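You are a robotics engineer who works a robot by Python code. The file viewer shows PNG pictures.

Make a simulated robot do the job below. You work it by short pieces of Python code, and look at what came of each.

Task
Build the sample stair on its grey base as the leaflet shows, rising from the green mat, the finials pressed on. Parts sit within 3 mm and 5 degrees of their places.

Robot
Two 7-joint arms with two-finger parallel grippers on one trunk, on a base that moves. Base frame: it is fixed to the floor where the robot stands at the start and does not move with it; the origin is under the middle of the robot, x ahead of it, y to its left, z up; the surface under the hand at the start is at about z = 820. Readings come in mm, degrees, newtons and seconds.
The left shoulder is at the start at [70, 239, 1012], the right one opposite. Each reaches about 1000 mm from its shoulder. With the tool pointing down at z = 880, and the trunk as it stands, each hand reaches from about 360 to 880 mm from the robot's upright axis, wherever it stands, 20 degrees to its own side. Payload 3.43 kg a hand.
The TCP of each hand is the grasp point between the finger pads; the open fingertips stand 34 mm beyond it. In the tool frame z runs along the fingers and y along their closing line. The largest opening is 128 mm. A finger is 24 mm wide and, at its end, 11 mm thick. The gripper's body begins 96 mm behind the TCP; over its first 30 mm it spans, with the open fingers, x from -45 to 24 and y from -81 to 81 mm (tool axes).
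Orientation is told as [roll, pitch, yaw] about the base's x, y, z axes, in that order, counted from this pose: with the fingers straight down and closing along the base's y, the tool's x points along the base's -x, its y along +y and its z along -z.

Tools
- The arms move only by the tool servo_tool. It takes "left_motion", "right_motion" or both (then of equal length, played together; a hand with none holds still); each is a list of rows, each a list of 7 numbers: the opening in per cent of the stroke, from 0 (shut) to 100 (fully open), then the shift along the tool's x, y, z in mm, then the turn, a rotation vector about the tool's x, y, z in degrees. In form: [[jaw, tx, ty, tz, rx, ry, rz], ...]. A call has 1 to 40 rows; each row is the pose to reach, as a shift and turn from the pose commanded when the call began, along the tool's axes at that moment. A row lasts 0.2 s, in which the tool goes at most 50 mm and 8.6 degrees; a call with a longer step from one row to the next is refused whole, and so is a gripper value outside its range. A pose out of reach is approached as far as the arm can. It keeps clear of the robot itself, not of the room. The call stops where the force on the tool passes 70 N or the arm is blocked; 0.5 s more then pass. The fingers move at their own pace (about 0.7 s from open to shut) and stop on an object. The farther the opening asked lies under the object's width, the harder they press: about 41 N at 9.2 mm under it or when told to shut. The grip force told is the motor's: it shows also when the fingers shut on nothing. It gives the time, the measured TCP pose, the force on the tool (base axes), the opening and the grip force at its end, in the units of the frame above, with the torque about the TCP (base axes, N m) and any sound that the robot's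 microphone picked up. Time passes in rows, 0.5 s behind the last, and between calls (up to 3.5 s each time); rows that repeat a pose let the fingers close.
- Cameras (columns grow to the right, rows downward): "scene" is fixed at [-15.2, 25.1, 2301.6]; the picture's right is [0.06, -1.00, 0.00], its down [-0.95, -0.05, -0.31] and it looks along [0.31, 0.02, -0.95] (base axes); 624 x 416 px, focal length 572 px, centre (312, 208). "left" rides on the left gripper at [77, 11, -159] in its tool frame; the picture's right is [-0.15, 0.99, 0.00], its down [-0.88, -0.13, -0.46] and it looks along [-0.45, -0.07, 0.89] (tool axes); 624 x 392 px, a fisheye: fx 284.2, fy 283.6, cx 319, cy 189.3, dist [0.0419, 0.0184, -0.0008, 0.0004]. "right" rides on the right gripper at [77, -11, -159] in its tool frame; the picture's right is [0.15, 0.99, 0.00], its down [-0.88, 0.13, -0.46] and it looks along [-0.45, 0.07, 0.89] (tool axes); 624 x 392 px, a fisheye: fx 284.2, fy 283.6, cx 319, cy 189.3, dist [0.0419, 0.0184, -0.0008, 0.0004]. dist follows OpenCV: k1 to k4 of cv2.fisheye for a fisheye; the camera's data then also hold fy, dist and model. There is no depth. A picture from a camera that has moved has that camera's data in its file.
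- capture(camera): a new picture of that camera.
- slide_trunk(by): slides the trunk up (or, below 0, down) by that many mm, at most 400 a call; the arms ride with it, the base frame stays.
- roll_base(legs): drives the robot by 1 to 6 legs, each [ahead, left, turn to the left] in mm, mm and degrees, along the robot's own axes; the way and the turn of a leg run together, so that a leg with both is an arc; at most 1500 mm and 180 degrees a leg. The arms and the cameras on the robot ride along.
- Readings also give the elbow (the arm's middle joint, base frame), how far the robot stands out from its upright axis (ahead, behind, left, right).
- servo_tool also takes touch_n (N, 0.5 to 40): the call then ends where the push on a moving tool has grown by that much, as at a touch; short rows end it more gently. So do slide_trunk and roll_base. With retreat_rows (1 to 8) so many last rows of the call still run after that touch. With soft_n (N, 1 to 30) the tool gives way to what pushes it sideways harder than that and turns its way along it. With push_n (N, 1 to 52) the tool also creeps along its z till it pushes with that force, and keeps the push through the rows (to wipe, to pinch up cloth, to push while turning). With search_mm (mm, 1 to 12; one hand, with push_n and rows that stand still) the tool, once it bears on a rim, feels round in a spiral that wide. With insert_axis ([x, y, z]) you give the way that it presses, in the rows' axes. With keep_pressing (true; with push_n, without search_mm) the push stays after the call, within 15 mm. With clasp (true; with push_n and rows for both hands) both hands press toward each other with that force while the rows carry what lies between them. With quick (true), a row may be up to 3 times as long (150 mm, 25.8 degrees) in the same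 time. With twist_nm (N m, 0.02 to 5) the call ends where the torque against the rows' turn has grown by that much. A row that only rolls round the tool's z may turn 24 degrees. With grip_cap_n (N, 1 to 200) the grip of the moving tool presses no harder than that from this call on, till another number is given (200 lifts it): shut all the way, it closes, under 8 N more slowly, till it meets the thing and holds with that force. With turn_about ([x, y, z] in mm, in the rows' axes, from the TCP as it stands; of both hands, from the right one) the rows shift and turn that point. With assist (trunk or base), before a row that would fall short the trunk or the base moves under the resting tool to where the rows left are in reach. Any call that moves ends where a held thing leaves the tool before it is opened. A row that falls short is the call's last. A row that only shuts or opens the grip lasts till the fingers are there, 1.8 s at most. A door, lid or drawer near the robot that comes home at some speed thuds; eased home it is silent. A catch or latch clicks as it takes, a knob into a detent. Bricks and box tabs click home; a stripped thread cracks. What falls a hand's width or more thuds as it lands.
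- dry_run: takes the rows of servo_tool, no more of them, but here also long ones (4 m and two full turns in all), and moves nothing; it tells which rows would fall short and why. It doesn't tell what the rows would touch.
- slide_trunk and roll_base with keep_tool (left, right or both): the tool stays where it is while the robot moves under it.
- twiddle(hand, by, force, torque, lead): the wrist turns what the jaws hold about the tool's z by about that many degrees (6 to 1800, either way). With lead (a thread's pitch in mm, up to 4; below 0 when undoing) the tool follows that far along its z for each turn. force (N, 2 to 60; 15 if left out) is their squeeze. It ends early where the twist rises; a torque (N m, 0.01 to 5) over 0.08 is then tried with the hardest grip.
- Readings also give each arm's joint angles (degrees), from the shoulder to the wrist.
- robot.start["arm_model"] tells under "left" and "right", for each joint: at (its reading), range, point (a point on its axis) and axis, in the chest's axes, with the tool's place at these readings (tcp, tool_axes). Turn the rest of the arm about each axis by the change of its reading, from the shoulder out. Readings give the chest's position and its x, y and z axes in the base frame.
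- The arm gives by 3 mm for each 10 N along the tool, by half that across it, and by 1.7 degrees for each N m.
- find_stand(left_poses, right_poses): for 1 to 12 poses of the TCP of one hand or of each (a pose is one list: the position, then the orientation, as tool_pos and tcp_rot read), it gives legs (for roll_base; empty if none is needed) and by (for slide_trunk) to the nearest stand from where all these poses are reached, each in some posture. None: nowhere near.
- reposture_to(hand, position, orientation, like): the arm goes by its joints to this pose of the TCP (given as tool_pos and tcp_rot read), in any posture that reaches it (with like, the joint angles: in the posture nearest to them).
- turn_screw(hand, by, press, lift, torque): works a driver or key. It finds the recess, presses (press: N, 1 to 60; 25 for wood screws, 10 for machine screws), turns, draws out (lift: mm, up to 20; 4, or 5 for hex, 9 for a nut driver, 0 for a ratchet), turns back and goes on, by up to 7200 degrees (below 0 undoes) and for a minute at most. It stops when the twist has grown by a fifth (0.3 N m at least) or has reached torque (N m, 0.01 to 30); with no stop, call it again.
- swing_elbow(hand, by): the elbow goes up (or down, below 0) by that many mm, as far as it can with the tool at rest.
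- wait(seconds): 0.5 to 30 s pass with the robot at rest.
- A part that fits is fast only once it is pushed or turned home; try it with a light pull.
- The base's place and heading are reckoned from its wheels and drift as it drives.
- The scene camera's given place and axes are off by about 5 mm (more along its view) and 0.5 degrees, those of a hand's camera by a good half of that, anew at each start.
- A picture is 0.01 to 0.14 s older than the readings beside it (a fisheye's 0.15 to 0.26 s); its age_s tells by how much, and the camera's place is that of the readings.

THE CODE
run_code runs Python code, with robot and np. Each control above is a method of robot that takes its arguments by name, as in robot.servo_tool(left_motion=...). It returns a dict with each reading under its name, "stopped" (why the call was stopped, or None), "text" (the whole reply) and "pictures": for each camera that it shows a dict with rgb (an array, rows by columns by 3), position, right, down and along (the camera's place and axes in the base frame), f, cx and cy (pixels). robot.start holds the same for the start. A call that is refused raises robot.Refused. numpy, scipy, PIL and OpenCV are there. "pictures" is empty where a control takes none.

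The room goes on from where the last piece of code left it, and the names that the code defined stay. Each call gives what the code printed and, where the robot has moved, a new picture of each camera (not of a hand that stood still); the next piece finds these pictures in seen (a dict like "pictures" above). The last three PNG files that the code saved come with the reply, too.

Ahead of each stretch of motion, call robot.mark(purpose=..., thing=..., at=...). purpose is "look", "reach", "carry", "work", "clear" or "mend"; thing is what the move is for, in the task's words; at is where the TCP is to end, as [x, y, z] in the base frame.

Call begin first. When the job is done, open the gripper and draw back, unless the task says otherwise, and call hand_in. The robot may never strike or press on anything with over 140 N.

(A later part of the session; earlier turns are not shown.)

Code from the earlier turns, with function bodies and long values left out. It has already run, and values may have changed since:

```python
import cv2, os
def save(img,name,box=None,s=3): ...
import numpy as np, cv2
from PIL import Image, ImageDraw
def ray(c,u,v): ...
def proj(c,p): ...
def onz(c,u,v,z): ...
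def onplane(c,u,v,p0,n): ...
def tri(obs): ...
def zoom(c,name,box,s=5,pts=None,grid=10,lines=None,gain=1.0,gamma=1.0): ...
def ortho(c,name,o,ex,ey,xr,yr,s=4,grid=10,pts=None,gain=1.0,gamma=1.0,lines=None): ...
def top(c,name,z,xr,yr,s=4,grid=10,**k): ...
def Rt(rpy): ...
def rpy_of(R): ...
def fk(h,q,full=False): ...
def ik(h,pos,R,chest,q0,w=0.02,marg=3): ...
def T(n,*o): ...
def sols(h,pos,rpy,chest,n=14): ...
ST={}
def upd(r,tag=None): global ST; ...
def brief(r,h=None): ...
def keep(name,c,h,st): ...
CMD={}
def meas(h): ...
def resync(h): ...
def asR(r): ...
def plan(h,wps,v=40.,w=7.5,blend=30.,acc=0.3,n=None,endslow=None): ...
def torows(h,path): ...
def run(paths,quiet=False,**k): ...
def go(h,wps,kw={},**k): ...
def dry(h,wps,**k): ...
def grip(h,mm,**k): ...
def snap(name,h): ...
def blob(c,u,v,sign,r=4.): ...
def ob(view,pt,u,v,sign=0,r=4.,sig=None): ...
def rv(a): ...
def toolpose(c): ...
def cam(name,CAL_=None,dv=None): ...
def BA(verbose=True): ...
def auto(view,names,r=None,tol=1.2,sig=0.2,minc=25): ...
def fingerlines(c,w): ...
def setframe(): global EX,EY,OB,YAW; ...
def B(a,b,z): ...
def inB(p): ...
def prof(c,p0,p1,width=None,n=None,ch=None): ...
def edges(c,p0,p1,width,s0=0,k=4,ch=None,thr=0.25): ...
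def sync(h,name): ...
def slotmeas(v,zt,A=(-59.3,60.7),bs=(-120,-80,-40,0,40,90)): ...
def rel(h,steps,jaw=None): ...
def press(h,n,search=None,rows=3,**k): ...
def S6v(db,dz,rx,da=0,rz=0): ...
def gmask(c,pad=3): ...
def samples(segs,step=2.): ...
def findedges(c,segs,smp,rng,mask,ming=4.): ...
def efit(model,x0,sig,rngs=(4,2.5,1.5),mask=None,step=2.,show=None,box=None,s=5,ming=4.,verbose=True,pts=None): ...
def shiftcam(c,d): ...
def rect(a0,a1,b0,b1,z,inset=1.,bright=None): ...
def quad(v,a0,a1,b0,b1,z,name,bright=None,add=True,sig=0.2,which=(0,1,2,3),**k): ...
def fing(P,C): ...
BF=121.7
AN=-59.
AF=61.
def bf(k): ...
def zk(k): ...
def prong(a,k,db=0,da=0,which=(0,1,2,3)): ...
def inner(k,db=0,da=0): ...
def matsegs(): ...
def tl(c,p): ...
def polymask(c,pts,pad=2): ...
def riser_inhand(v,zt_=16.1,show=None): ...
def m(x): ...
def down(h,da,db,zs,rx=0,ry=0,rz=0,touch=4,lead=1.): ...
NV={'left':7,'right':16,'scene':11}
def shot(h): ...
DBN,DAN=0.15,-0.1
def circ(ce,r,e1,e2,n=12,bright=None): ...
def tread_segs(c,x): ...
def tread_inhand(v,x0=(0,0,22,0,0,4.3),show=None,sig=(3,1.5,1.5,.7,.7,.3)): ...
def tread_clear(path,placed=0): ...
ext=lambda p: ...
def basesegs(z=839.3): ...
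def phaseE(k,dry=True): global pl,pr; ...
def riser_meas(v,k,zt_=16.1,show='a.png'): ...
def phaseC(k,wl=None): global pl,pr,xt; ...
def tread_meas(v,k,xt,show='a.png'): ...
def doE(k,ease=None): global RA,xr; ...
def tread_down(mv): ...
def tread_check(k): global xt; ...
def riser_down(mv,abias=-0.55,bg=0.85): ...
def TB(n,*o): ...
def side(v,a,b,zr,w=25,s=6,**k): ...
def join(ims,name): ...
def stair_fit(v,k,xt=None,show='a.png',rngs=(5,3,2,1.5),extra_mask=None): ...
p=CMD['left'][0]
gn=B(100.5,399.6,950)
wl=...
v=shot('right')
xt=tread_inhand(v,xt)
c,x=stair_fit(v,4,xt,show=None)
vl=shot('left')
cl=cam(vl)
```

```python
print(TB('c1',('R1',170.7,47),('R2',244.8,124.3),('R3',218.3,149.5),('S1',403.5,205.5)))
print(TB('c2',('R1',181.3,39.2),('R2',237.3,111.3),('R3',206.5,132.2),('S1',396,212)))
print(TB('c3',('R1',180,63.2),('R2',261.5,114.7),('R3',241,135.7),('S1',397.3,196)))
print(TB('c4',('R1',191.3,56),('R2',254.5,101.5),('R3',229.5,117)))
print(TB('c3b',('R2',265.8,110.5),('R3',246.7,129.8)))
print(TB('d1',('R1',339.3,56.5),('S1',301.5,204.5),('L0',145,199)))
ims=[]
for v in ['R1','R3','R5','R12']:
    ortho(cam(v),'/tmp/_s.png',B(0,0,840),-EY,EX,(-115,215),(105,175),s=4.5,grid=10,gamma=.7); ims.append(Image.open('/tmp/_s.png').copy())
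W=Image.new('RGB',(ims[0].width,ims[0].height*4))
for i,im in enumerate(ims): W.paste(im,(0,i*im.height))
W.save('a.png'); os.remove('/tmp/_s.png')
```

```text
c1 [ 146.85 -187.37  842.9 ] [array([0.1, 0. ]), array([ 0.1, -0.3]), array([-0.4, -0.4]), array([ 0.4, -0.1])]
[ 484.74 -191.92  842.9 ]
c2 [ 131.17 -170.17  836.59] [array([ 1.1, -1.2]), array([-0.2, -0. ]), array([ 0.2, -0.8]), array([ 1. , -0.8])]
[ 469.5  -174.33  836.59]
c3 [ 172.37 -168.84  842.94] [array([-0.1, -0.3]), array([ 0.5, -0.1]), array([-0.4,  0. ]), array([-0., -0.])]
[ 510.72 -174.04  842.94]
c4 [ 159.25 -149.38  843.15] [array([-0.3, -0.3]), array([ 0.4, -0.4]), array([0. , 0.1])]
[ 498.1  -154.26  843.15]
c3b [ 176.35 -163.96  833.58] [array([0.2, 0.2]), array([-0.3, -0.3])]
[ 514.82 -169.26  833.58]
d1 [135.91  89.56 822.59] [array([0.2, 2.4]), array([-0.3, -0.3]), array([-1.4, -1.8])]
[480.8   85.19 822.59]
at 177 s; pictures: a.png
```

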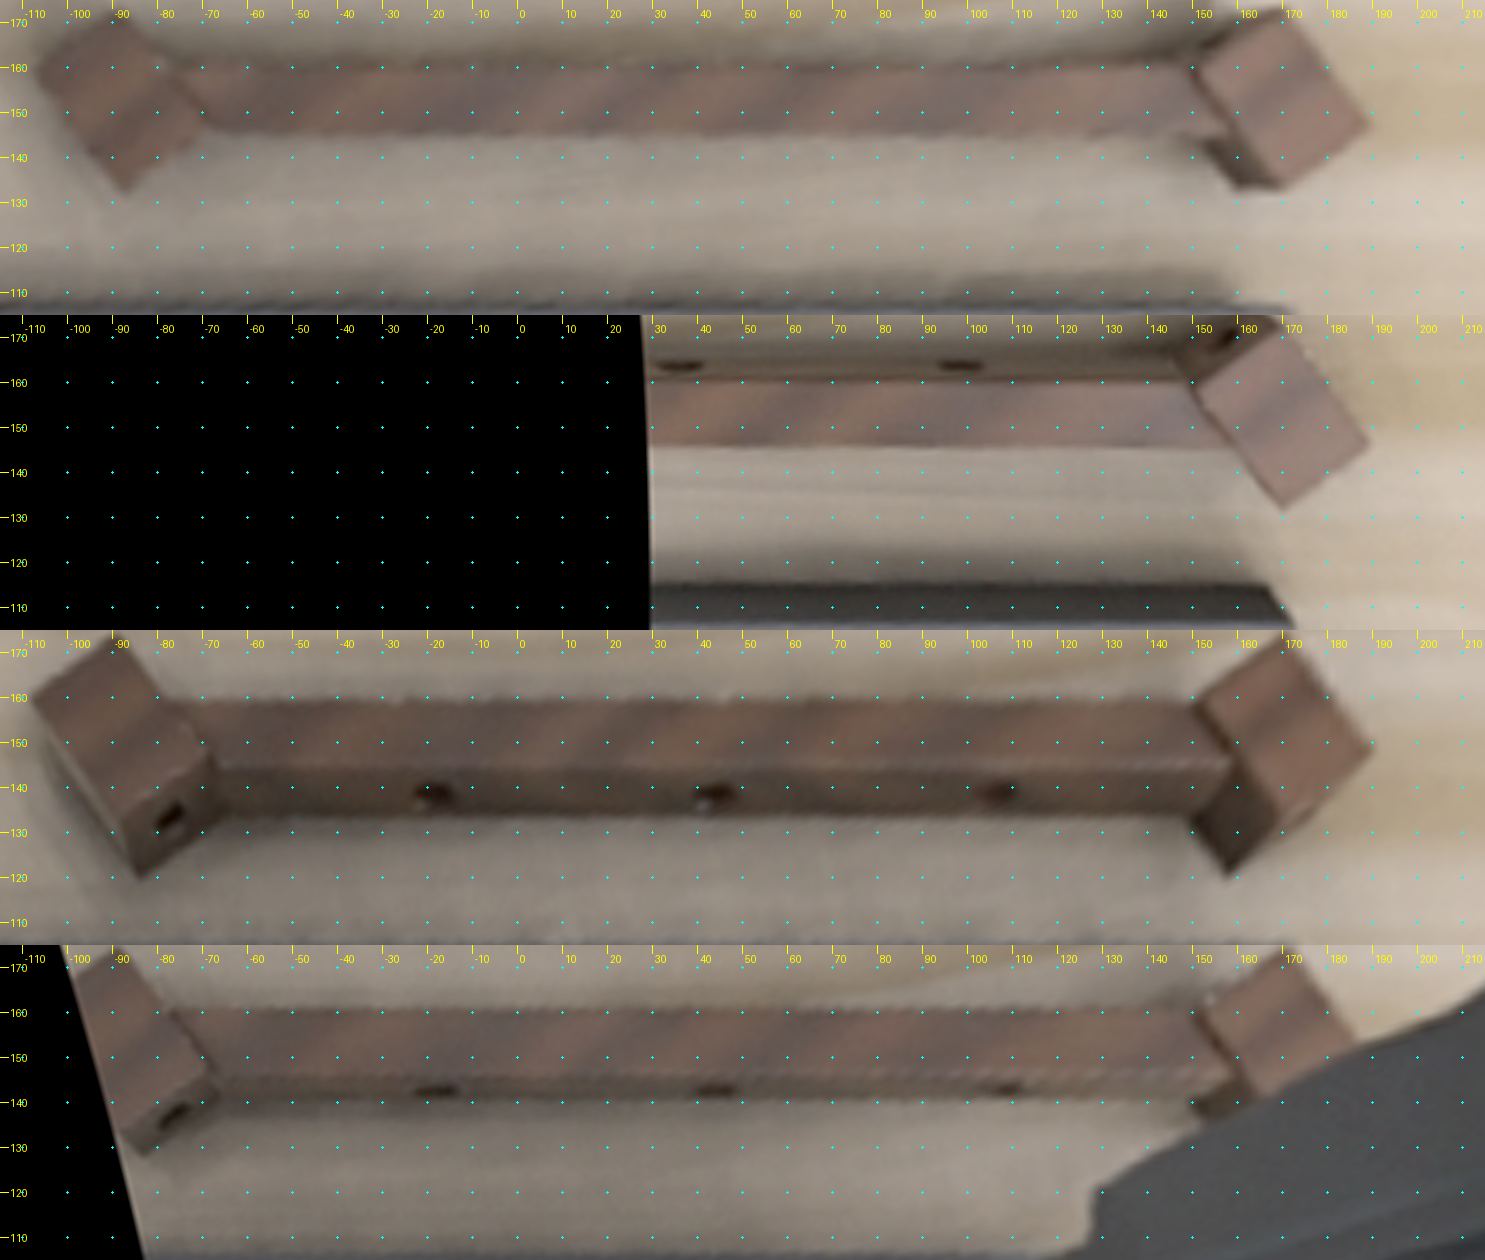

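```python
robot.mark(purpose='clear',thing='tread 5',at=list(CMD['right'][0]+[0,0,45]))
pl=rel('left',[S6v(-0.2,-1,0,1.5),S6v(-0.3,-2,0,2.8),S6v(-0.3,-2,0,2.8)]); pl+=[(0,)+pl[-1][1:]]*4
pr=rel('right',[S6v(0,-1.2,0,-.4)]*2); pr+=[(70/1.28,)+pr[-1][1:]]*5
r=run({'left':pl,'right':pr})
vl=shot('left'); cl=cam(vl); print(vl,inB(cl['TP']),rpy_of(cl['TR']))
zoom(cl,'b.png',(270,60,390,255),6,gamma=.7,pts=[B(100.5,399.6,946),B(100.5,399.6,833),B(100.5,447.6,946)])
vr=shot('right')
RG=rv(EX*40)@Rt([0,0,YAW-90]); dG=RG[:,2]; grail=B(152.7,-116,829.9)-34*dG; print(inB(grail),rpy_of(RG))
p=CMD['right'][0]
wr=[(p+[0,0,45],),(B(60,-230,1100),rv(EX*10)@Rt([0,0,YAW-40]),40),(B(152.7,-195,990),RG),(B(152.7,-146,892),),(grail,)]
pr=plan('right',wr,v=40,blend=16,acc=.2); print(len(pr),robot.dry_run(right_motion=torows('right',pr))['text'])
print(robot.dry_run(left_motion=torows('left',[(0,B(61,99,1040),Rt([0,0,YAW-90])),(0,B(61,-109,1190),Rt([0,0,YAW-90])),(0,B(61,-109,1260),Rt([0,0,YAW-90]))]))['text'])
```

```text
left t 178.7 pos [453.4, 396.9, 950.4] rot [-0.2, 0.1, -91.1] F [-0.4, 0.7, 1.6] M [0.0, 0.08, 0.0] w 21.4 g 40.3 
   q [80.5, 62.5, -80.9, 106.6, 85.8, -92.0, -47.3] elb [184.3, 604.5, 1179.0] stopped None
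right t 178.7 pos [342.1, -112.0, 1061.6] rot [0.0, -0.1, -1.7] F [-0.4, -1.0, -0.3] M [-0.05, -0.01, 0.02] w 70.2 g 0.0 
   q [104.3, 33.6, -91.8, 127.2, -77.2, 87.7, -85.4] elb [324.2, -450.5, 1306.4] stopped None
   TEXT ["left joints allow a turn about the tool's z of: [120.0, -220.0]", "right joints allow a turn about the tool's z of: [280.0, -90.0]"]
L25 [100.73 400.61 950.1 ] [ -0.22   0.18 -91.11]
[ 152.7  -137.85  855.95] [  0.    40.   -91.45]
22 every row is in reach
left hand would fall short: row 2, 3 (row 2: the arm would meet the other arm; short by 85.0 mm and 0.0 degrees; the last pose is in reach with the trunk moved by -100.0 mm; with assist the robot looks for a place from which the rows are in reach)
at 179 s; pictures: scene, right, left, b.png
```

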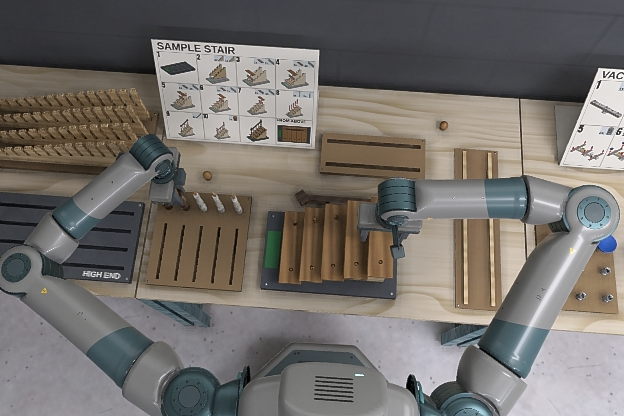

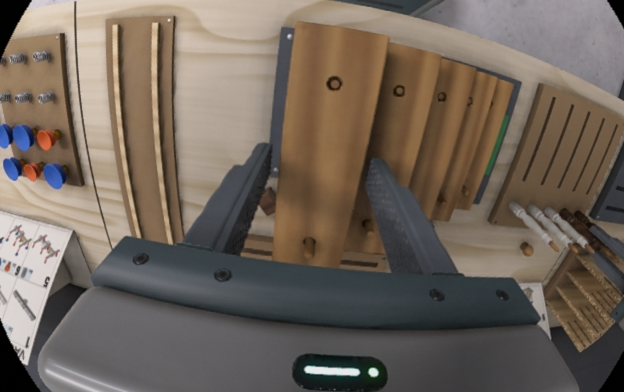

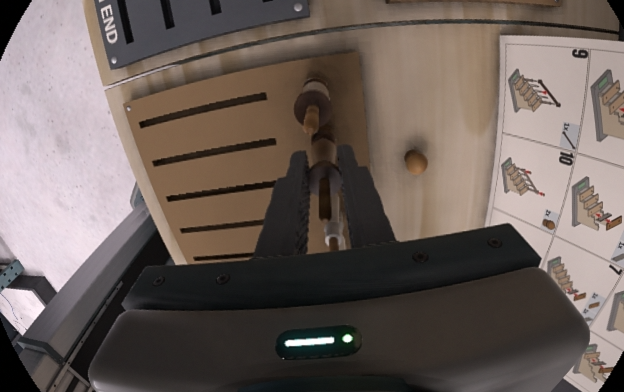

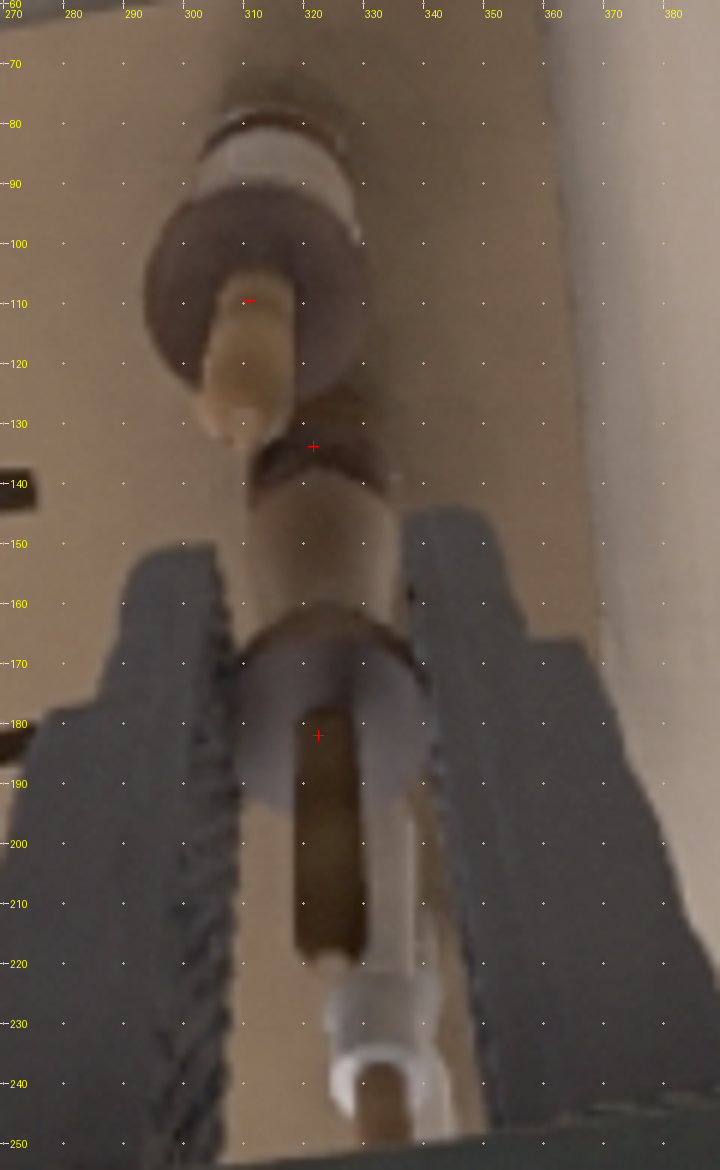

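```python
sync('left',vl); gp,gR=CMD['left']; RV=Rt([0,0,YAW-90])
tg=B(61,98.85+0.6,1030)
wl=[(gp+[0,0,45],),(gp+[0,0,85]-EX*25-EY*10,RV),(B(58,330,1045),),(tg+[0,0,18]+EY*30,),(tg+[0,0,8],),(tg,)]
pl=plan('left',wl,v=30,blend=12,acc=.17,n=len(pr))
robot.mark(purpose='carry',thing='lower newel post',at=list(B(61,99,1003)))
print(robot.dry_run(right_motion=torows('right',pr+[pr[-1]]*(len(pl)-len(pr))),left_motion=torows('left',pl))['text'])
r=run({'left':pl,'right':pr})
vl=shot('left'); vr=shot('right'); cl=cam(vl); print(vl,inB(cl['TP']),rpy_of(cl['TR']),inB(cam(vr)['TP']))
zoom(cl,'a.png',(270,60,390,255),6,gamma=.7,pts=[B(61,98.85,905),B(61,98.85,886),B(61,46.85,943),tl(cl,[-1,0,117])])
```

```text
every row is in reach
left t 184.3 pos [406.3, 96.1, 1030.4] rot [0.1, -0.1, -91.7] F [-0.9, 0.4, -0.4] M [0.02, 0.02, -0.02] w 21.4 g 40.8 
   q [89.5, 30.3, -80.4, 116.0, 93.5, -98.4, -5.6] elb [346.5, 427.9, 1215.8] stopped None
right t 184.3 pos [490.8, -141.9, 854.0] rot [0.0, 40.0, -90.9] F [-0.2, -0.2, 0.0] M [0.02, -0.04, 0.0] w 40.5 g 0.1 
   q [75.8, 47.0, -96.6, 97.7, -70.1, 45.2, -53.3] elb [264.5, -531.8, 1132.3] stopped None
   TEXT ["left joints allow a turn about the tool's z of: [160.0, -180.0]", "right joints allow a turn about the tool's z of: [270.0, -120.0]"]
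L26 [  61.84   98.77 1030.  ] [  0.06  -0.05 -91.67] [ 151.74 -136.94  853.67]
at 184 s; pictures: scene, right, left, a.png
```

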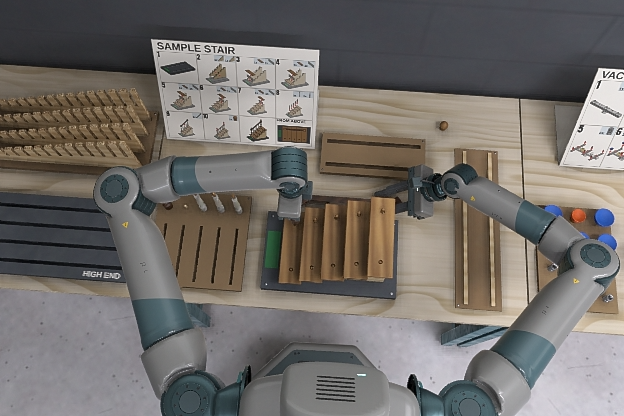

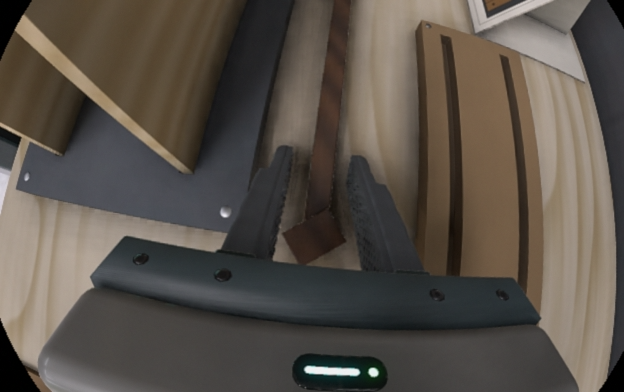

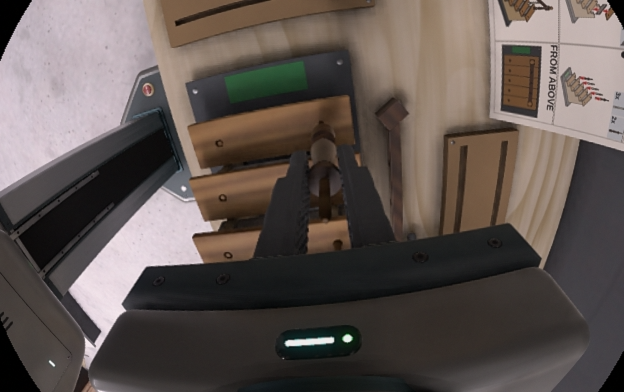

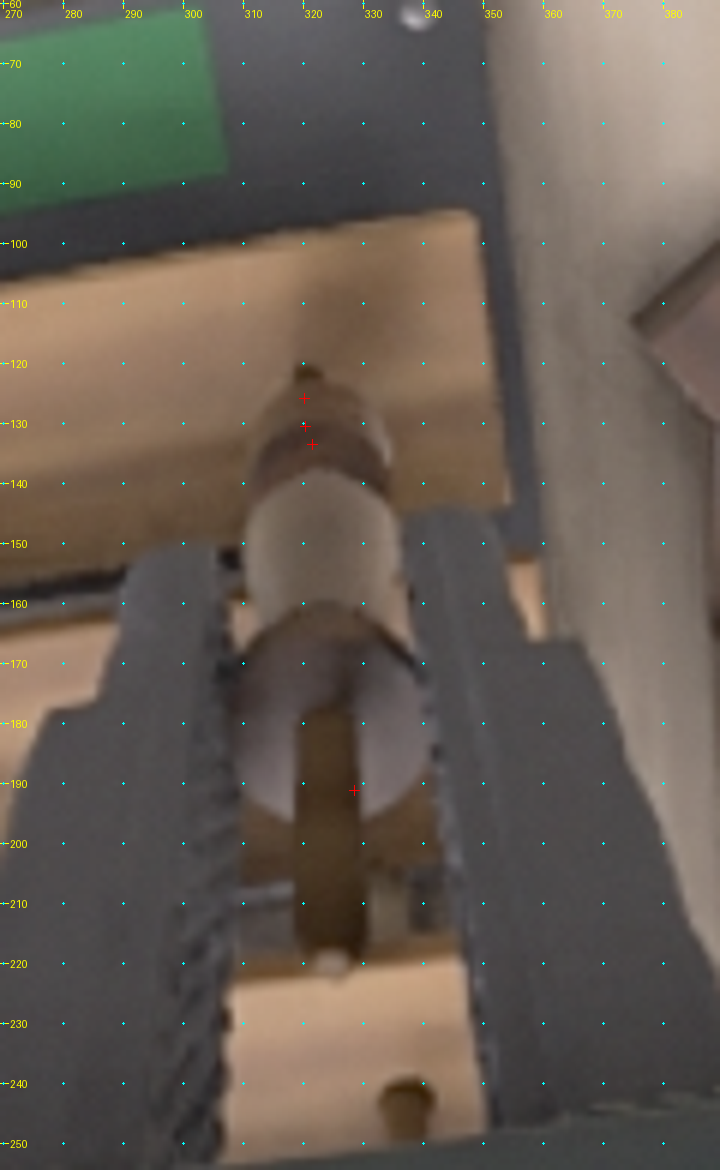

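```python
src8=r'''
def arc(ce,r,e1,e2,a0,a1,n,bright=None):
    S=[]
    for a in np.radians(np.linspace(a0,a1,n)):
        d=np.cos(a)*e1+np.sin(a)*e2; t=-np.sin(a)*e1+np.cos(a)*e2; h=r*np.radians(a1-a0)/n*.35
        S.append((ce+r*d-t*h,ce+r*d+t*h,None if bright is None else d*bright))
    return S
def pegp(k,z): return B(AF,bf(k)-23+DBN,zk(k)+z)
def treadsegs(j,dz=8):
    b0=bf(j)-23+DBN; z=zk(j)+dz
    return [(B(95,b0+26,z),B(95,b0-20,z)),(B(-93,b0+26,z),B(-93,b0-20,z))]
def post_meas(v,k,rb,L,show='a.png',prev=True):
    c0=cam(v); e1,e2=c0['TR'][:,0],c0['TR'][:,1]
    def mp(x): return c0,arc(tl(c0,[x[0],x[1],L]),rb+x[2],e1,e2,-80,80,12)
    mk=gmask(c0)
    if k>0: mk=mk|polymask(c0,[pegp(k-1,121+s)+EX*i*4+EY*j*4 for s in (0,45 if k==1 else 21) for i in (-1,1) for j in (-1,1)],1)
    xp,sd=efit(mp,[0,0.7,0],[2,1,.3],mask=mk,rngs=(3,2,1.2),ming=2.5,show='b.png' if show else None)
    mk=gmask(c0)|polymask(c0,[tl(c0,[i*12,j*12,z]) for i in (-1,1) for j in (-1,1) for z in (-45,L)],2)
    for j in range(k): mk|=polymask(c0,[pegp(j,8+s)+EX*i*11+EY*jj*11 for s in (0,160) for i in (-1,1) for jj in (-1,1)],1)
    def m(x):
        c=shiftcam(c0,x[:6]); S=[]
        for j in range(max(0,k-2),min(5,k+2)):
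            b0=bf(j)-23+DBN; z=zk(j)+8
            S+=treadsegs(j)+circ(B(AN,b0,z),4.4,EX,EY,8,1)
            if j<k or (j==k==0): S+=[(B(-90,b0+28,z-1),B(92,b0+28,z-1))] if j==0 else []
        if k<3: S+=[matsegs()[1],basesegs()[1]]
        S+=[(B(106,170,839.3),B(106,-100,839.3),EX)]
        return c,S
    x,sd=efit(m,np.zeros(6),[1.5,1.5,1.5,.12,.12,.12],mask=mk,show=show,rngs=(4,2.5,1.5))
    c=shiftcam(c0,x[:6]); q=inB(tl(c,[xp[0],xp[1],L])); t=inB(pegp(k,8)); mv=t-q
    print('TCP',inB(c['TP']),'foot',q,'move',mv)
    return c,mv
'''
open('util8.py','w').write(src8); exec(src8)
c,mv=post_meas(vl,0,11,117.1)
```

```text
fit [-1.15  1.15  0.06] +- [0.34 0.14 0.25] n 20 med|r| 0.10
fit [-1.5  -1.39 -0.56 -0.   -0.14 -0.26] +- [1.05 0.68 0.41 0.11 0.17 0.13] n 188 med|r| 0.32
TCP [  60.37   97.42 1029.42] foot [ 61.91  96.14 912.32] move [ -0.91   2.71 -26.32]
at 184 s; pictures: b.png, a.png
```

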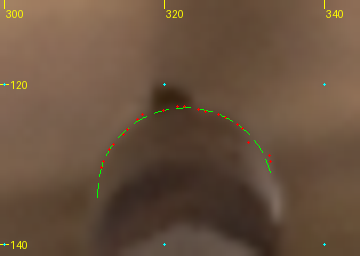

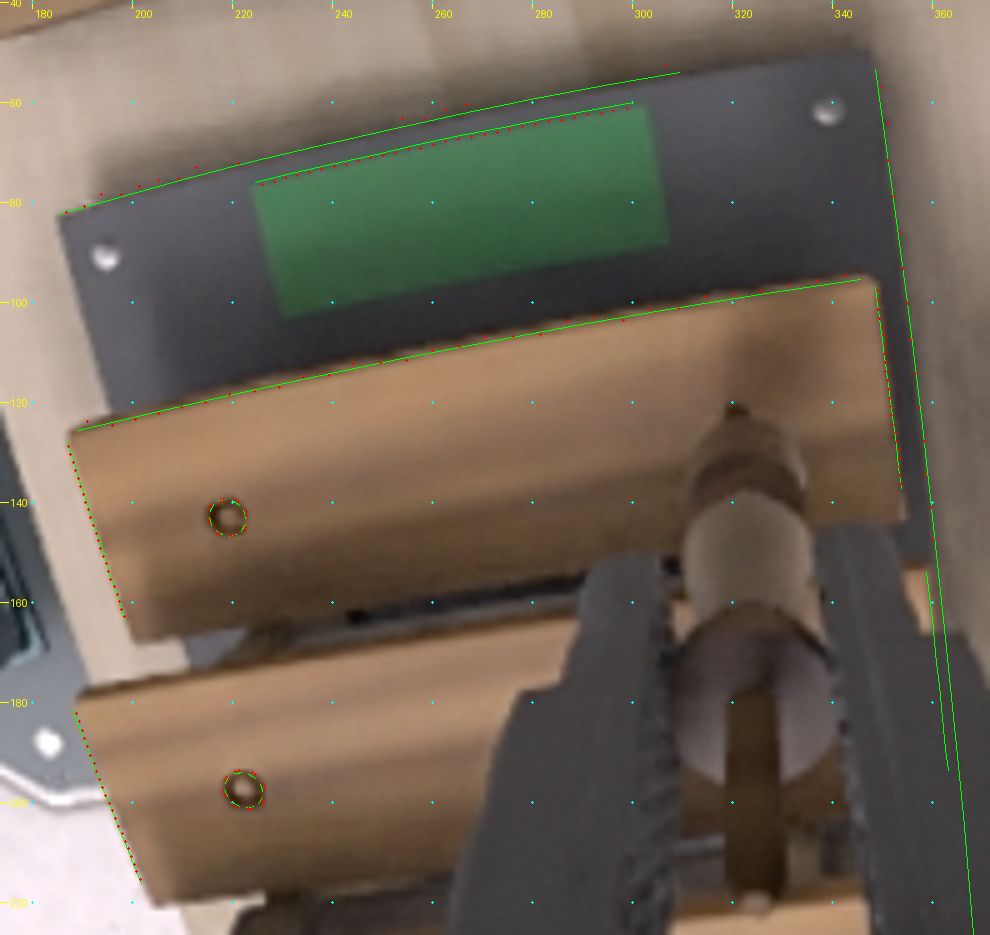

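```python
def post_down(da,db,H,touch=4):
    h0=H-19.5
    zs=[h0-1.5,h0+.5,h0+2.5,h0+4.5,h0+7.5,h0+11,h0+14.5,h0+17,h0+19,h0+21,h0+23,h0+25,h0+27]
    z0=ST['left_tool_pos'][2]
    r=down('left',da,db,zs,lead=min(1.5,h0-2.5),touch=touch); print('sank',z0-r['left_tool_pos'][2],'of',H); return r
r=post_down(-1.0,2.3,26.3)
vl=shot('left'); c,mv=post_meas(vl,0,11,117.1)
```

```text
left t 187.3 [  59.59  101.24 1003.8 ] [0.1, -0.2, -91.6] F [0.2, -0.2, 0.7] M [-0.07, -0.08, -0.02] w 21.4 stopped in row 13 (left hand): the force on the tool changed []
sank 26.600000000000136 of 26.3
fit [-1.37  1.05  0.05] +- [0.29 0.19 0.24] n 20 med|r| 0.07
fit [-1.18 -0.03 -0.85 -0.06 -0.14 -0.07] +- [0.84 0.57 0.37 0.11 0.15 0.09] n 184 med|r| 0.31
TCP [  58.89  100.94 1002.6 ] foot [ 60.41  99.09 885.51] move [ 0.59 -0.24  0.49]
at 187 s; pictures: scene, left, b.png, a.png
```

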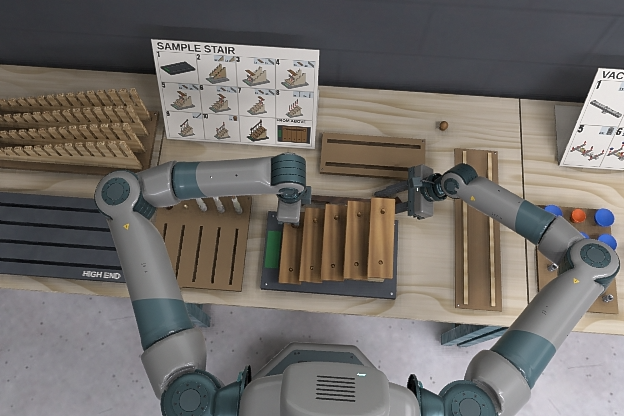

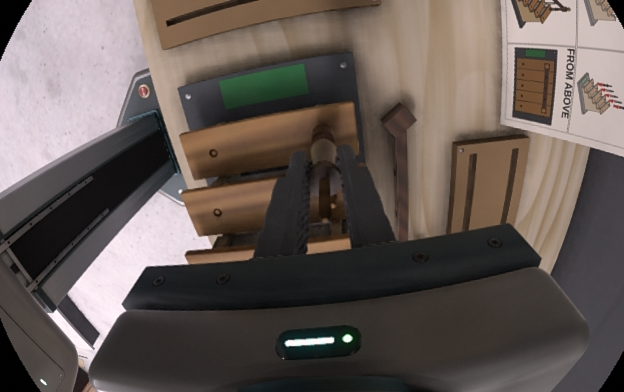

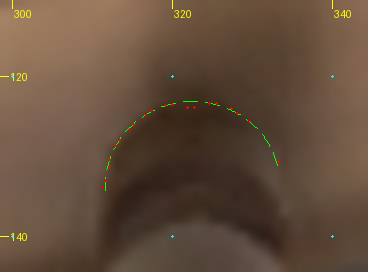

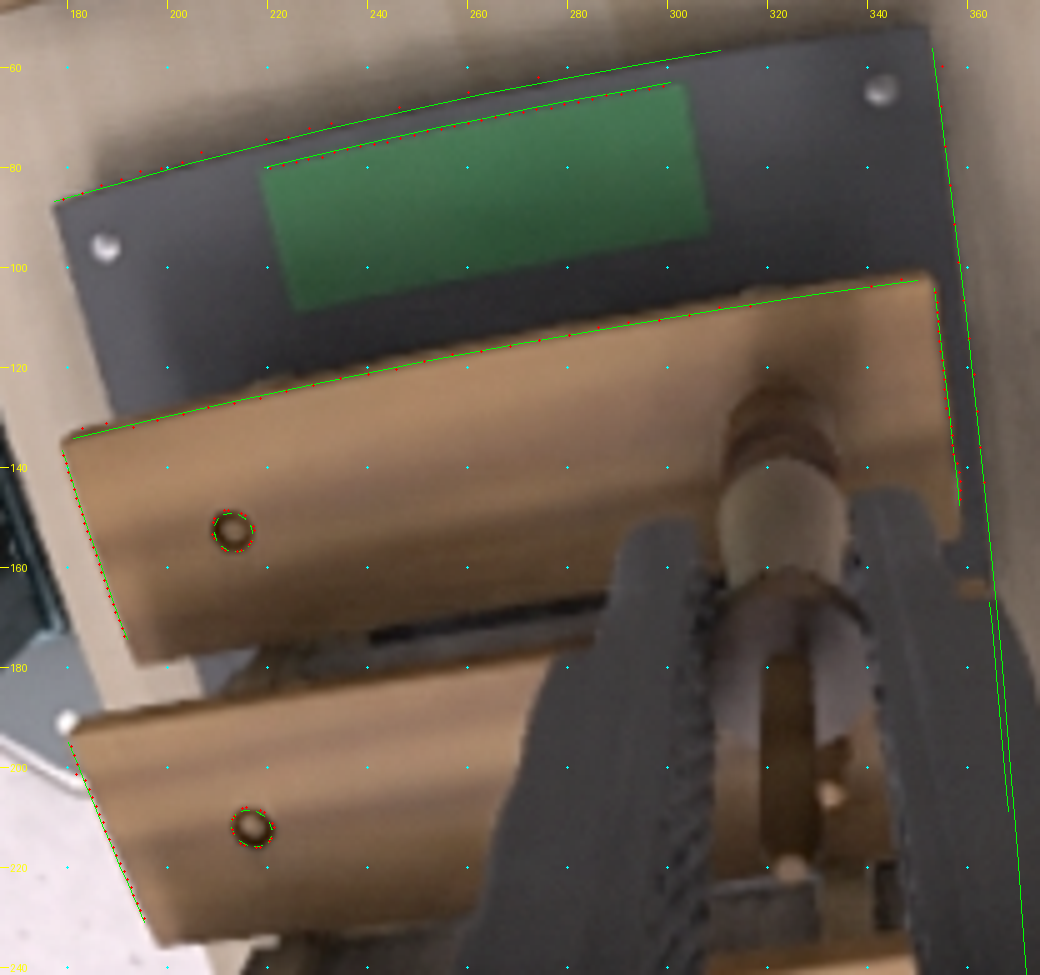

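```python
PB=[255.3,303.6,351.6,None,447.6]
def to_post(j,name,prev,op=30,z=952):
    robot.mark(purpose='clear',thing=prev,at=list(CMD['left'][0]+EY*40+[0,0,40]))
    r=run({'left':rel('left',[[0,0,0]],jaw=max(op,36) if 'newel' in prev else op)},quiet=True)
    p=CMD['left'][0]; g=B(100.5,PB[j],z); k=round((BF-23-inB(p)[1])/52)
    wl=[(p+[0,0,22]+EY*12,RV)]
    if k>0: wl+=[(p+[0,0,40]+EY*45,),(B(66,115,max(1095,p[2]+15)),)]
    else: wl+=[(p+[0,0,30]+EY*45,)]
    wl+=[(g+[0,0,62]-EY*32,None,op),(g+[0,0,24]-EY*3,),(g,)]
    robot.mark(purpose='reach',thing=name,at=list(g))
    r=go('left',wl,v=36,blend=12,acc=.2,kw={'quiet':True})
    v=shot('left'); c=cam(v); print(v,inB(c['TP']),rpy_of(c['TR']),r['left_force'],r['stopped'])
    rt=11 if j==4 else 6
    def m(x): return c,arc(B(100.5+x[0],PB[j]+x[1],946),rt+x[2],EY,EX,40,320,14)
    x,sd=efit(m,[0,0,0],[2,2,.3],rngs=(4,2,1.2),show='a.png',box=(290,110,360,230),s=8,ming=3)
    d=inB(B(100.5+x[0],PB[j]+x[1],946))-inB(c['TP']); print('post - TCP',d); return d
d=to_post(0,'baluster 1','lower newel post')
```

```text
L28 [ 99.74 254.55 953.47] [  0.03   0.14 -91.37] [0.4, 0.2, 0.3] None
fit [-0.68  0.37 -1.11] +- [0.09 0.15 0.07] n 14 med|r| 0.37
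post - TCP [ 0.08  1.12 -7.47]
at 191 s; pictures: scene, left, a.png
```

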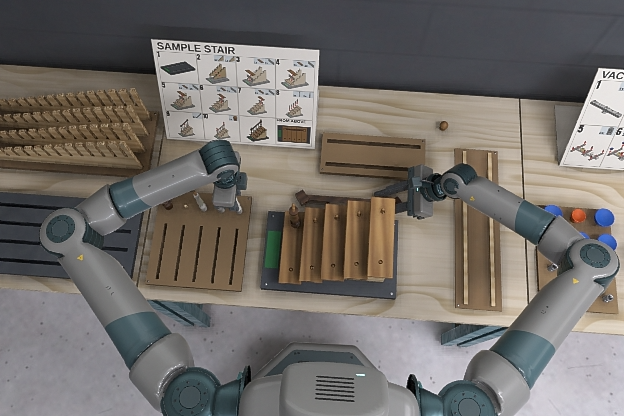

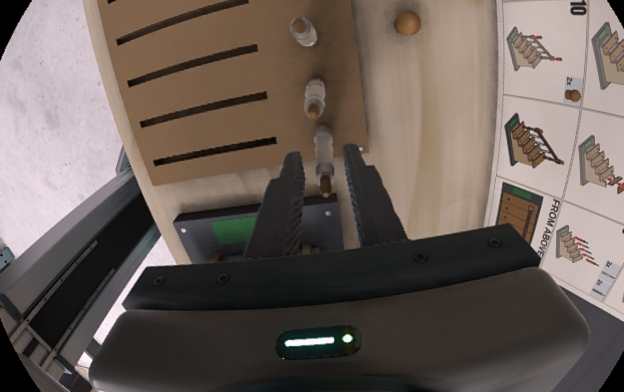

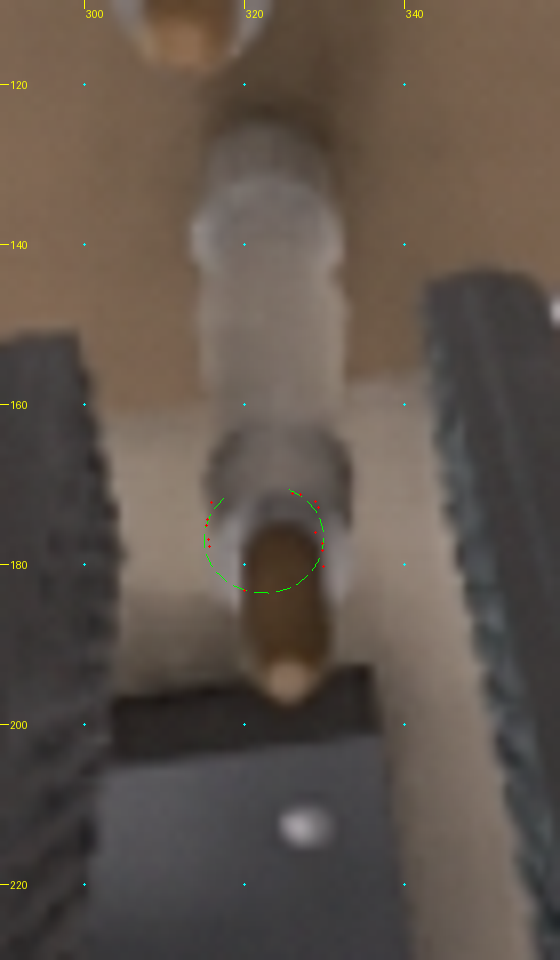

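```python
def pin_off(v,j):
    c=cam(v)
    def m(x):
        P_=lambda s,z:B(100.5+x[0]+s*(3.5+x[1]),PB[j],z)
        return c,[(P_(-1,948),P_(-1,962),-EX if j<4 else None),(P_(1,948),P_(1,962),EX if j<4 else None)]
    x,sd=efit(m,[0,0],[3,.15],rngs=(5,2.5,1.5),step=1,ming=3); da=100.5+x[0]-inB(c['TP'])[0]-0.7; print('centre by',da); return da
def carry_post(k,name,rb,da=0.):
    global Lp
    st=rel('left',[S6v(0,0,0,da)]*2) if abs(da)>0.7 else []
    e=st[-1] if st else (0,)+CMD['left']
    r=run({'left':st+[(0,)+e[1:]]*(4 if st else 1)},quiet=True); print('grip',r['left_gripper_width'],r['left_force'],r['left_ft_torque'])
    v=shot('left'); sync('left',v); gp=CMD['left'][0]; Lp=gp[2]-833; print(inB(gp))
    tg=pegp(k,8+Lp+27)+EX*(-1.3)+EY*0.8
    # pass the standing posts on the robot's side, 36 mm off their line
    zl=tg[2]+4
    wl=[(gp+[0,0,42],),(gp+[0,0,80]-EX*35-EY*8,RV),(B(22,170,max(1045,zl-40)),),(B(20,inB(tg)[1]+45,zl+4),),(tg+[0,0,8]-EX*14+EY*3,),(tg,)]
    pl=plan('left',wl,v=32,blend=10,acc=.17)
    # clearance of the held post and fingers from the standing posts and treads
    gmin=99;zmin=99
    for (j0,p0,R0_),(j1,p1,R1_) in zip(pl[:-1],pl[1:]):
        for s in np.linspace(0,1,8):
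            q=inB(p0+(p1-p0)*s)
            for j in range(k):
                pj=inB(pegp(j,8)); top=pj[2]+(158 if j==0 else 134)
                if q[2]-Lp<top: gmin=min(gmin,np.hypot(*(q-pj)[:2])-rb-(11 if j==0 else 8.5))
                if q[2]-34<top: gmin=min(gmin,np.hypot(max(abs(q[0]-pj[0])-rb-18,0),max(abs(q[1]-pj[1])-12,0))-3.5)
            for j in range(5):
                if abs(q[1]-(bf(j)-23))<28+rb: zmin=min(zmin,q[2]-Lp-zk(j)-8)
    t=robot.dry_run(left_motion=torows('left',pl))['text']; print(len(pl),'side gap %.1f'%gmin,'height gap %.1f'%zmin,t)
    if t!='every row is in reach' or gmin<7 or zmin<10: print('NOT RUN'); return
    robot.mark(purpose='carry',thing=name,at=list(pegp(k,8+Lp)))
    r=run({'left':pl},quiet=True); print(r['stopped'],r['left_force'],r['left_joint angles'])
    c,mv=post_meas(shot('left'),k,rb,Lp); return mv
da=pin_off('L28',0)
mv=carry_post(1,'baluster 1',8.5,da)
```

```text
fit [ 0.75 -0.12] +- [0.06 0.06] n 28 med|r| 0.10
centre by 0.8121004474155911
grip 11.7 [-0.8, 0.9, -0.4] [0.0, 0.0, 0.03]
[ 99.87 254.5  953.53]
15 side gap 6.1 height gap 27.0 every row is in reach
NOT RUN
at 193 s; pictures: scene, left
```

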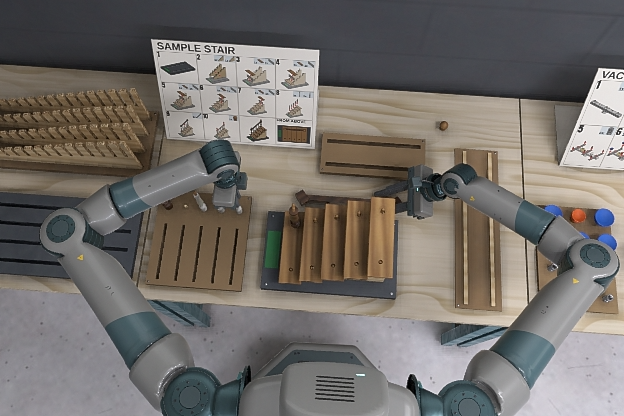

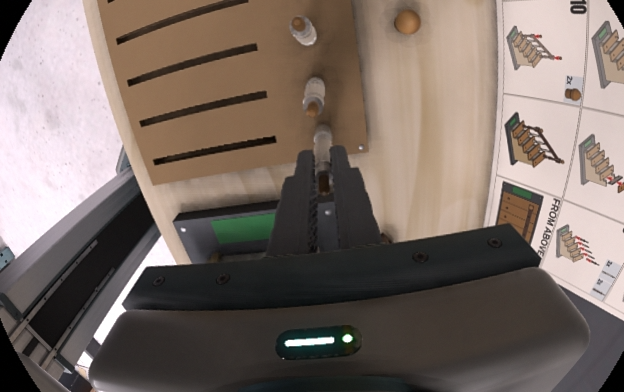

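```python
def carry_post(k,name,rb,da=None):
    global Lp
    if da is not None:
        st=rel('left',[S6v(0,0,0,da)]*2) if abs(da)>0.7 else []
        e=st[-1] if st else (0,)+CMD['left']
        r=run({'left':st+[(0,)+e[1:]]*(4 if st else 1)},quiet=True); print('grip',r['left_gripper_width'],r['left_force'],r['left_ft_torque'])
    v=shot('left'); sync('left',v); gp=CMD['left'][0]; Lp=gp[2]-833; print(inB(gp))
    tg=pegp(k,8+Lp+27)+EX*(-1.3)+EY*0.8
    zl=tg[2]+12
    wl=[(gp+[0,0,42],),(gp+[0,0,80]-EX*35-EY*8,RV),(B(18,150,max(1075,zl-70)),),(B(16,inB(tg)[1]+35,zl+4),),(tg+[0,0,12]-EX*12+EY*2,),(tg,)]
    pl=plan('left',wl,v=32,blend=10,acc=.17)
    gmin=99;zmin=99
    for (j0,p0,R0_),(j1,p1,R1_) in zip(pl[:-1],pl[1:]):
        for s in np.linspace(0,1,8):
            q=inB(p0+(p1-p0)*s)
            for j in range(k):
                pj=inB(pegp(j,8)); top=pj[2]+(158 if j==0 else 134)
                if q[2]-Lp<top: gmin=min(gmin,np.hypot(*(q-pj)[:2])-rb-(11 if j==0 else 8.5))
                if q[2]-34<top+5: gmin=min(gmin,np.hypot(max(abs(q[0]-pj[0])-rb-18,0),max(abs(q[1]-pj[1])-12,0))-3.5)
            for j in range(5):
                if abs(q[1]-(bf(j)-23))<28+rb: zmin=min(zmin,q[2]-Lp-zk(j)-8)
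    t=robot.dry_run(left_motion=torows('left',pl))['text']; print(len(pl),'side gap %.1f'%gmin,'height gap %.1f'%zmin,t)
    if t!='every row is in reach' or gmin<9 or zmin<10: print('NOT RUN'); return
    robot.mark(purpose='carry',thing=name,at=list(pegp(k,8+Lp)))
    r=run({'left':pl},quiet=True); print(r['stopped'],r['left_force'],r['left_joint angles'])
    c,mv=post_meas(shot('left'),k,rb,Lp); return mv
mv=carry_post(1,'baluster 1',8.5)
```

```text
[ 99.87 254.5  953.53]
15 side gap 14.2 height gap 27.0 every row is in reach
None [-0.1, 0.2, -1.0] [93.8, 22.9, -79.2, 111.7, 97.7, -100.2, -1.4]
fit [-0.59  0.77  0.36] +- [0.22 0.1  0.16] n 24 med|r| 0.08
fit [-2.73 -1.99  0.2   0.05 -0.43 -0.14] +- [0.91 0.69 0.3  0.1  0.14 0.09] n 269 med|r| 0.19
TCP [  58.51   45.97 1069.31] foot [ 60.14  45.86 948.79] move [  0.86   0.99 -24.79]
at 197 s; pictures: scene, left, b.png, a.png
```

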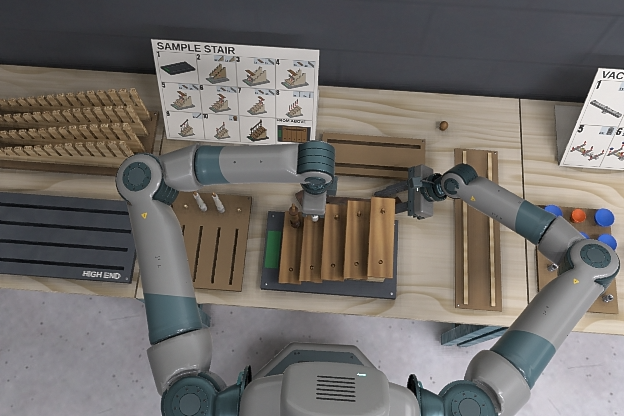

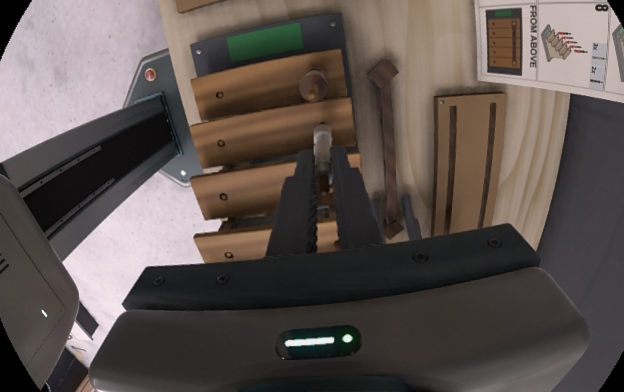

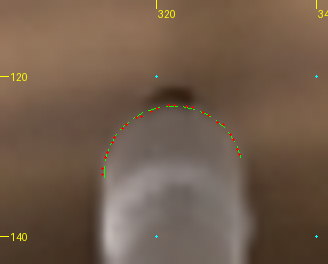

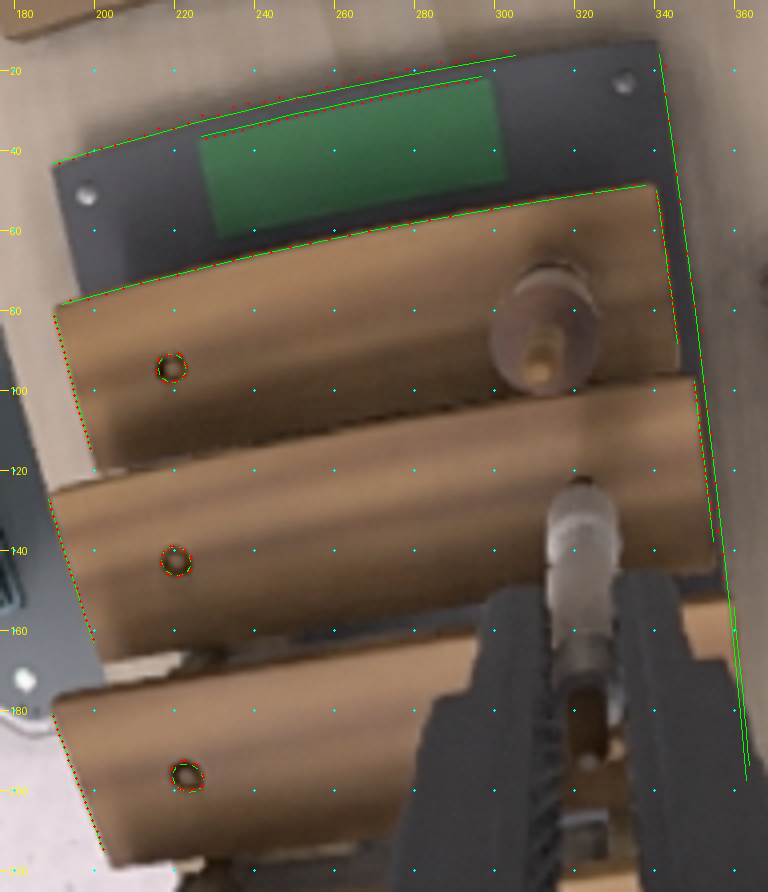

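```python
def set_post(k,mv,rb):
    r=post_down(mv[0]*.85,mv[1]*.85,-mv[2])
    c,m2=post_meas(shot('left'),k,rb,Lp,show=None)
    ok=abs(m2[2])<1.5 and np.hypot(*m2[:2])<1.8; print('seated',ok); return ok
if set_post(1,mv,8.5):
    d=to_post(1,'baluster 2','baluster 1'); da=pin_off('L%d'%NV['left'],1)
```

```text
left t 198.7 [  61.81   49.28 1060.4 ] [-0.1, 0.1, -91.4] F [-0.2, 0.0, 0.8] M [-0.02, 0.03, -0.01] w 11.7 stopped in row 7 (left hand): the force on the tool changed  []
sank 8.599999999999909 of 24.79358220079041
fit [-0.74  0.75  0.37] +- [0.23 0.09 0.15] n 24 med|r| 0.09
fit [-2.86 -0.97  0.33  0.09 -0.2  -0.2 ] +- [0.93 0.72 0.32 0.11 0.15 0.1 ] n 268 med|r| 0.22
TCP [  59.35   48.56 1060.31] foot [ 60.39  48.29 939.79] move [  0.61  -1.44 -15.79]
seated False
at 199 s; pictures: scene, left
```

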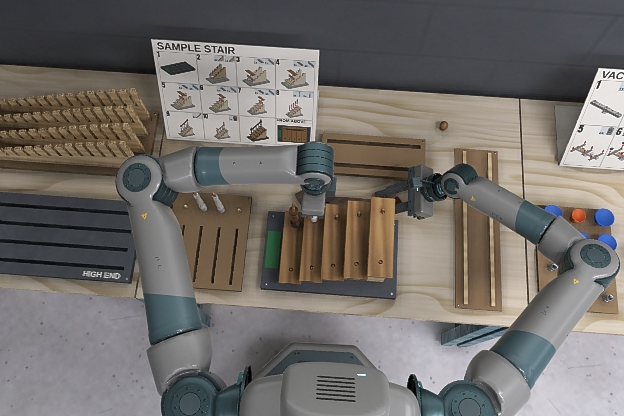

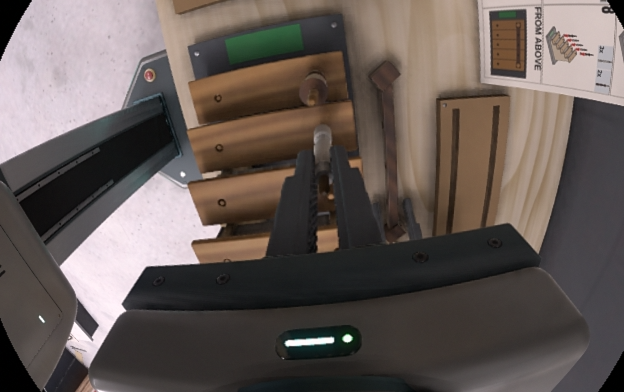

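```python
r=down('left',0.4,-1.4,[1,3,5.5,8.5,11.5,14,16,18,20,22],lead=-0.5,touch=5)
c,m2=post_meas(shot('left'),1,8.5,Lp,show=None)
```

```text
left t 201.5 [  60.77   46.85 1044.8 ] [-0.1, 0.1, -91.4] F [-0.2, 0.2, 0.9] M [-0.01, -0.03, -0.01] w 11.7 stopped in row 11 (left hand): the force on the tool changed []
fit [-1.27  0.27  0.07] +- [0.41 0.19 0.25] n 21 med|r| 0.23
fit [-2.81 -1.52 -0.82  0.07 -0.26 -0.12] +- [0.8  0.65 0.3  0.11 0.13 0.08] n 268 med|r| 0.25
TCP [  59.49   46.84 1043.56] foot [ 60.25  46.04 923.03] move [0.75 0.81 0.97]
at 202 s; pictures: scene, left
```

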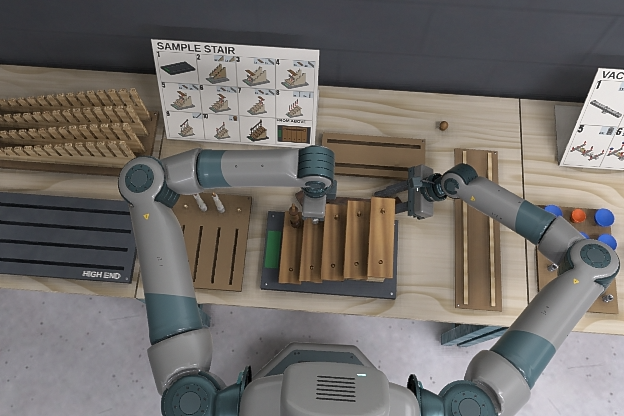

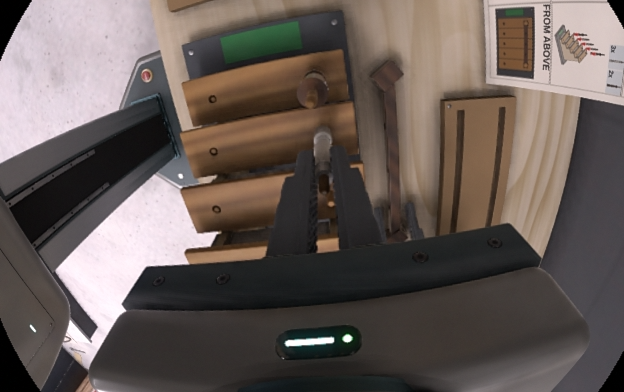

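```python
d=to_post(1,'baluster 2','baluster 1'); da=pin_off('L%d'%NV['left'],1)
if abs(da)<3.5: mv=carry_post(2,'baluster 2',8.5,da)
```

```text
L34 [102.36 306.29 952.71] [  0.22   0.02 -91.34] [-0.6, -0.2, 0.9] None
fit [ 0.67 -0.73 -0.91] +- [0.1  0.15 0.09] n 19 med|r| 0.21
post - TCP [-1.19 -3.42 -6.71]
fit [ 1.74 -0.21] +- [0.06 0.06] n 28 med|r| 0.05
centre by -0.8200105987704773
grip 11.4 [-0.5, 0.1, -0.3] [0.02, -0.01, 0.0]
[101.79 304.94 952.04]
19 side gap 23.2 height gap 27.0 every row is in reach
None [0.5, 0.5, -0.1] [99.9, 16.3, -81.4, 106.1, 102.3, -98.1, -0.3]
fit [-2.13 -0.07  0.09] +- [0.19 0.08 0.13] n 24 med|r| 0.06
fit [-2.22 -2.21 -1.72  0.09 -0.04 -0.27] +- [0.61 0.64 0.25 0.09 0.09 0.07] n 279 med|r| 0.21
TCP [  57.16   -6.05 1105.69] foot [ 56.8   -7.99 986.65] move [  4.2    2.84 -24.65]
at 212 s; pictures: scene, left, b.png, a.png
```

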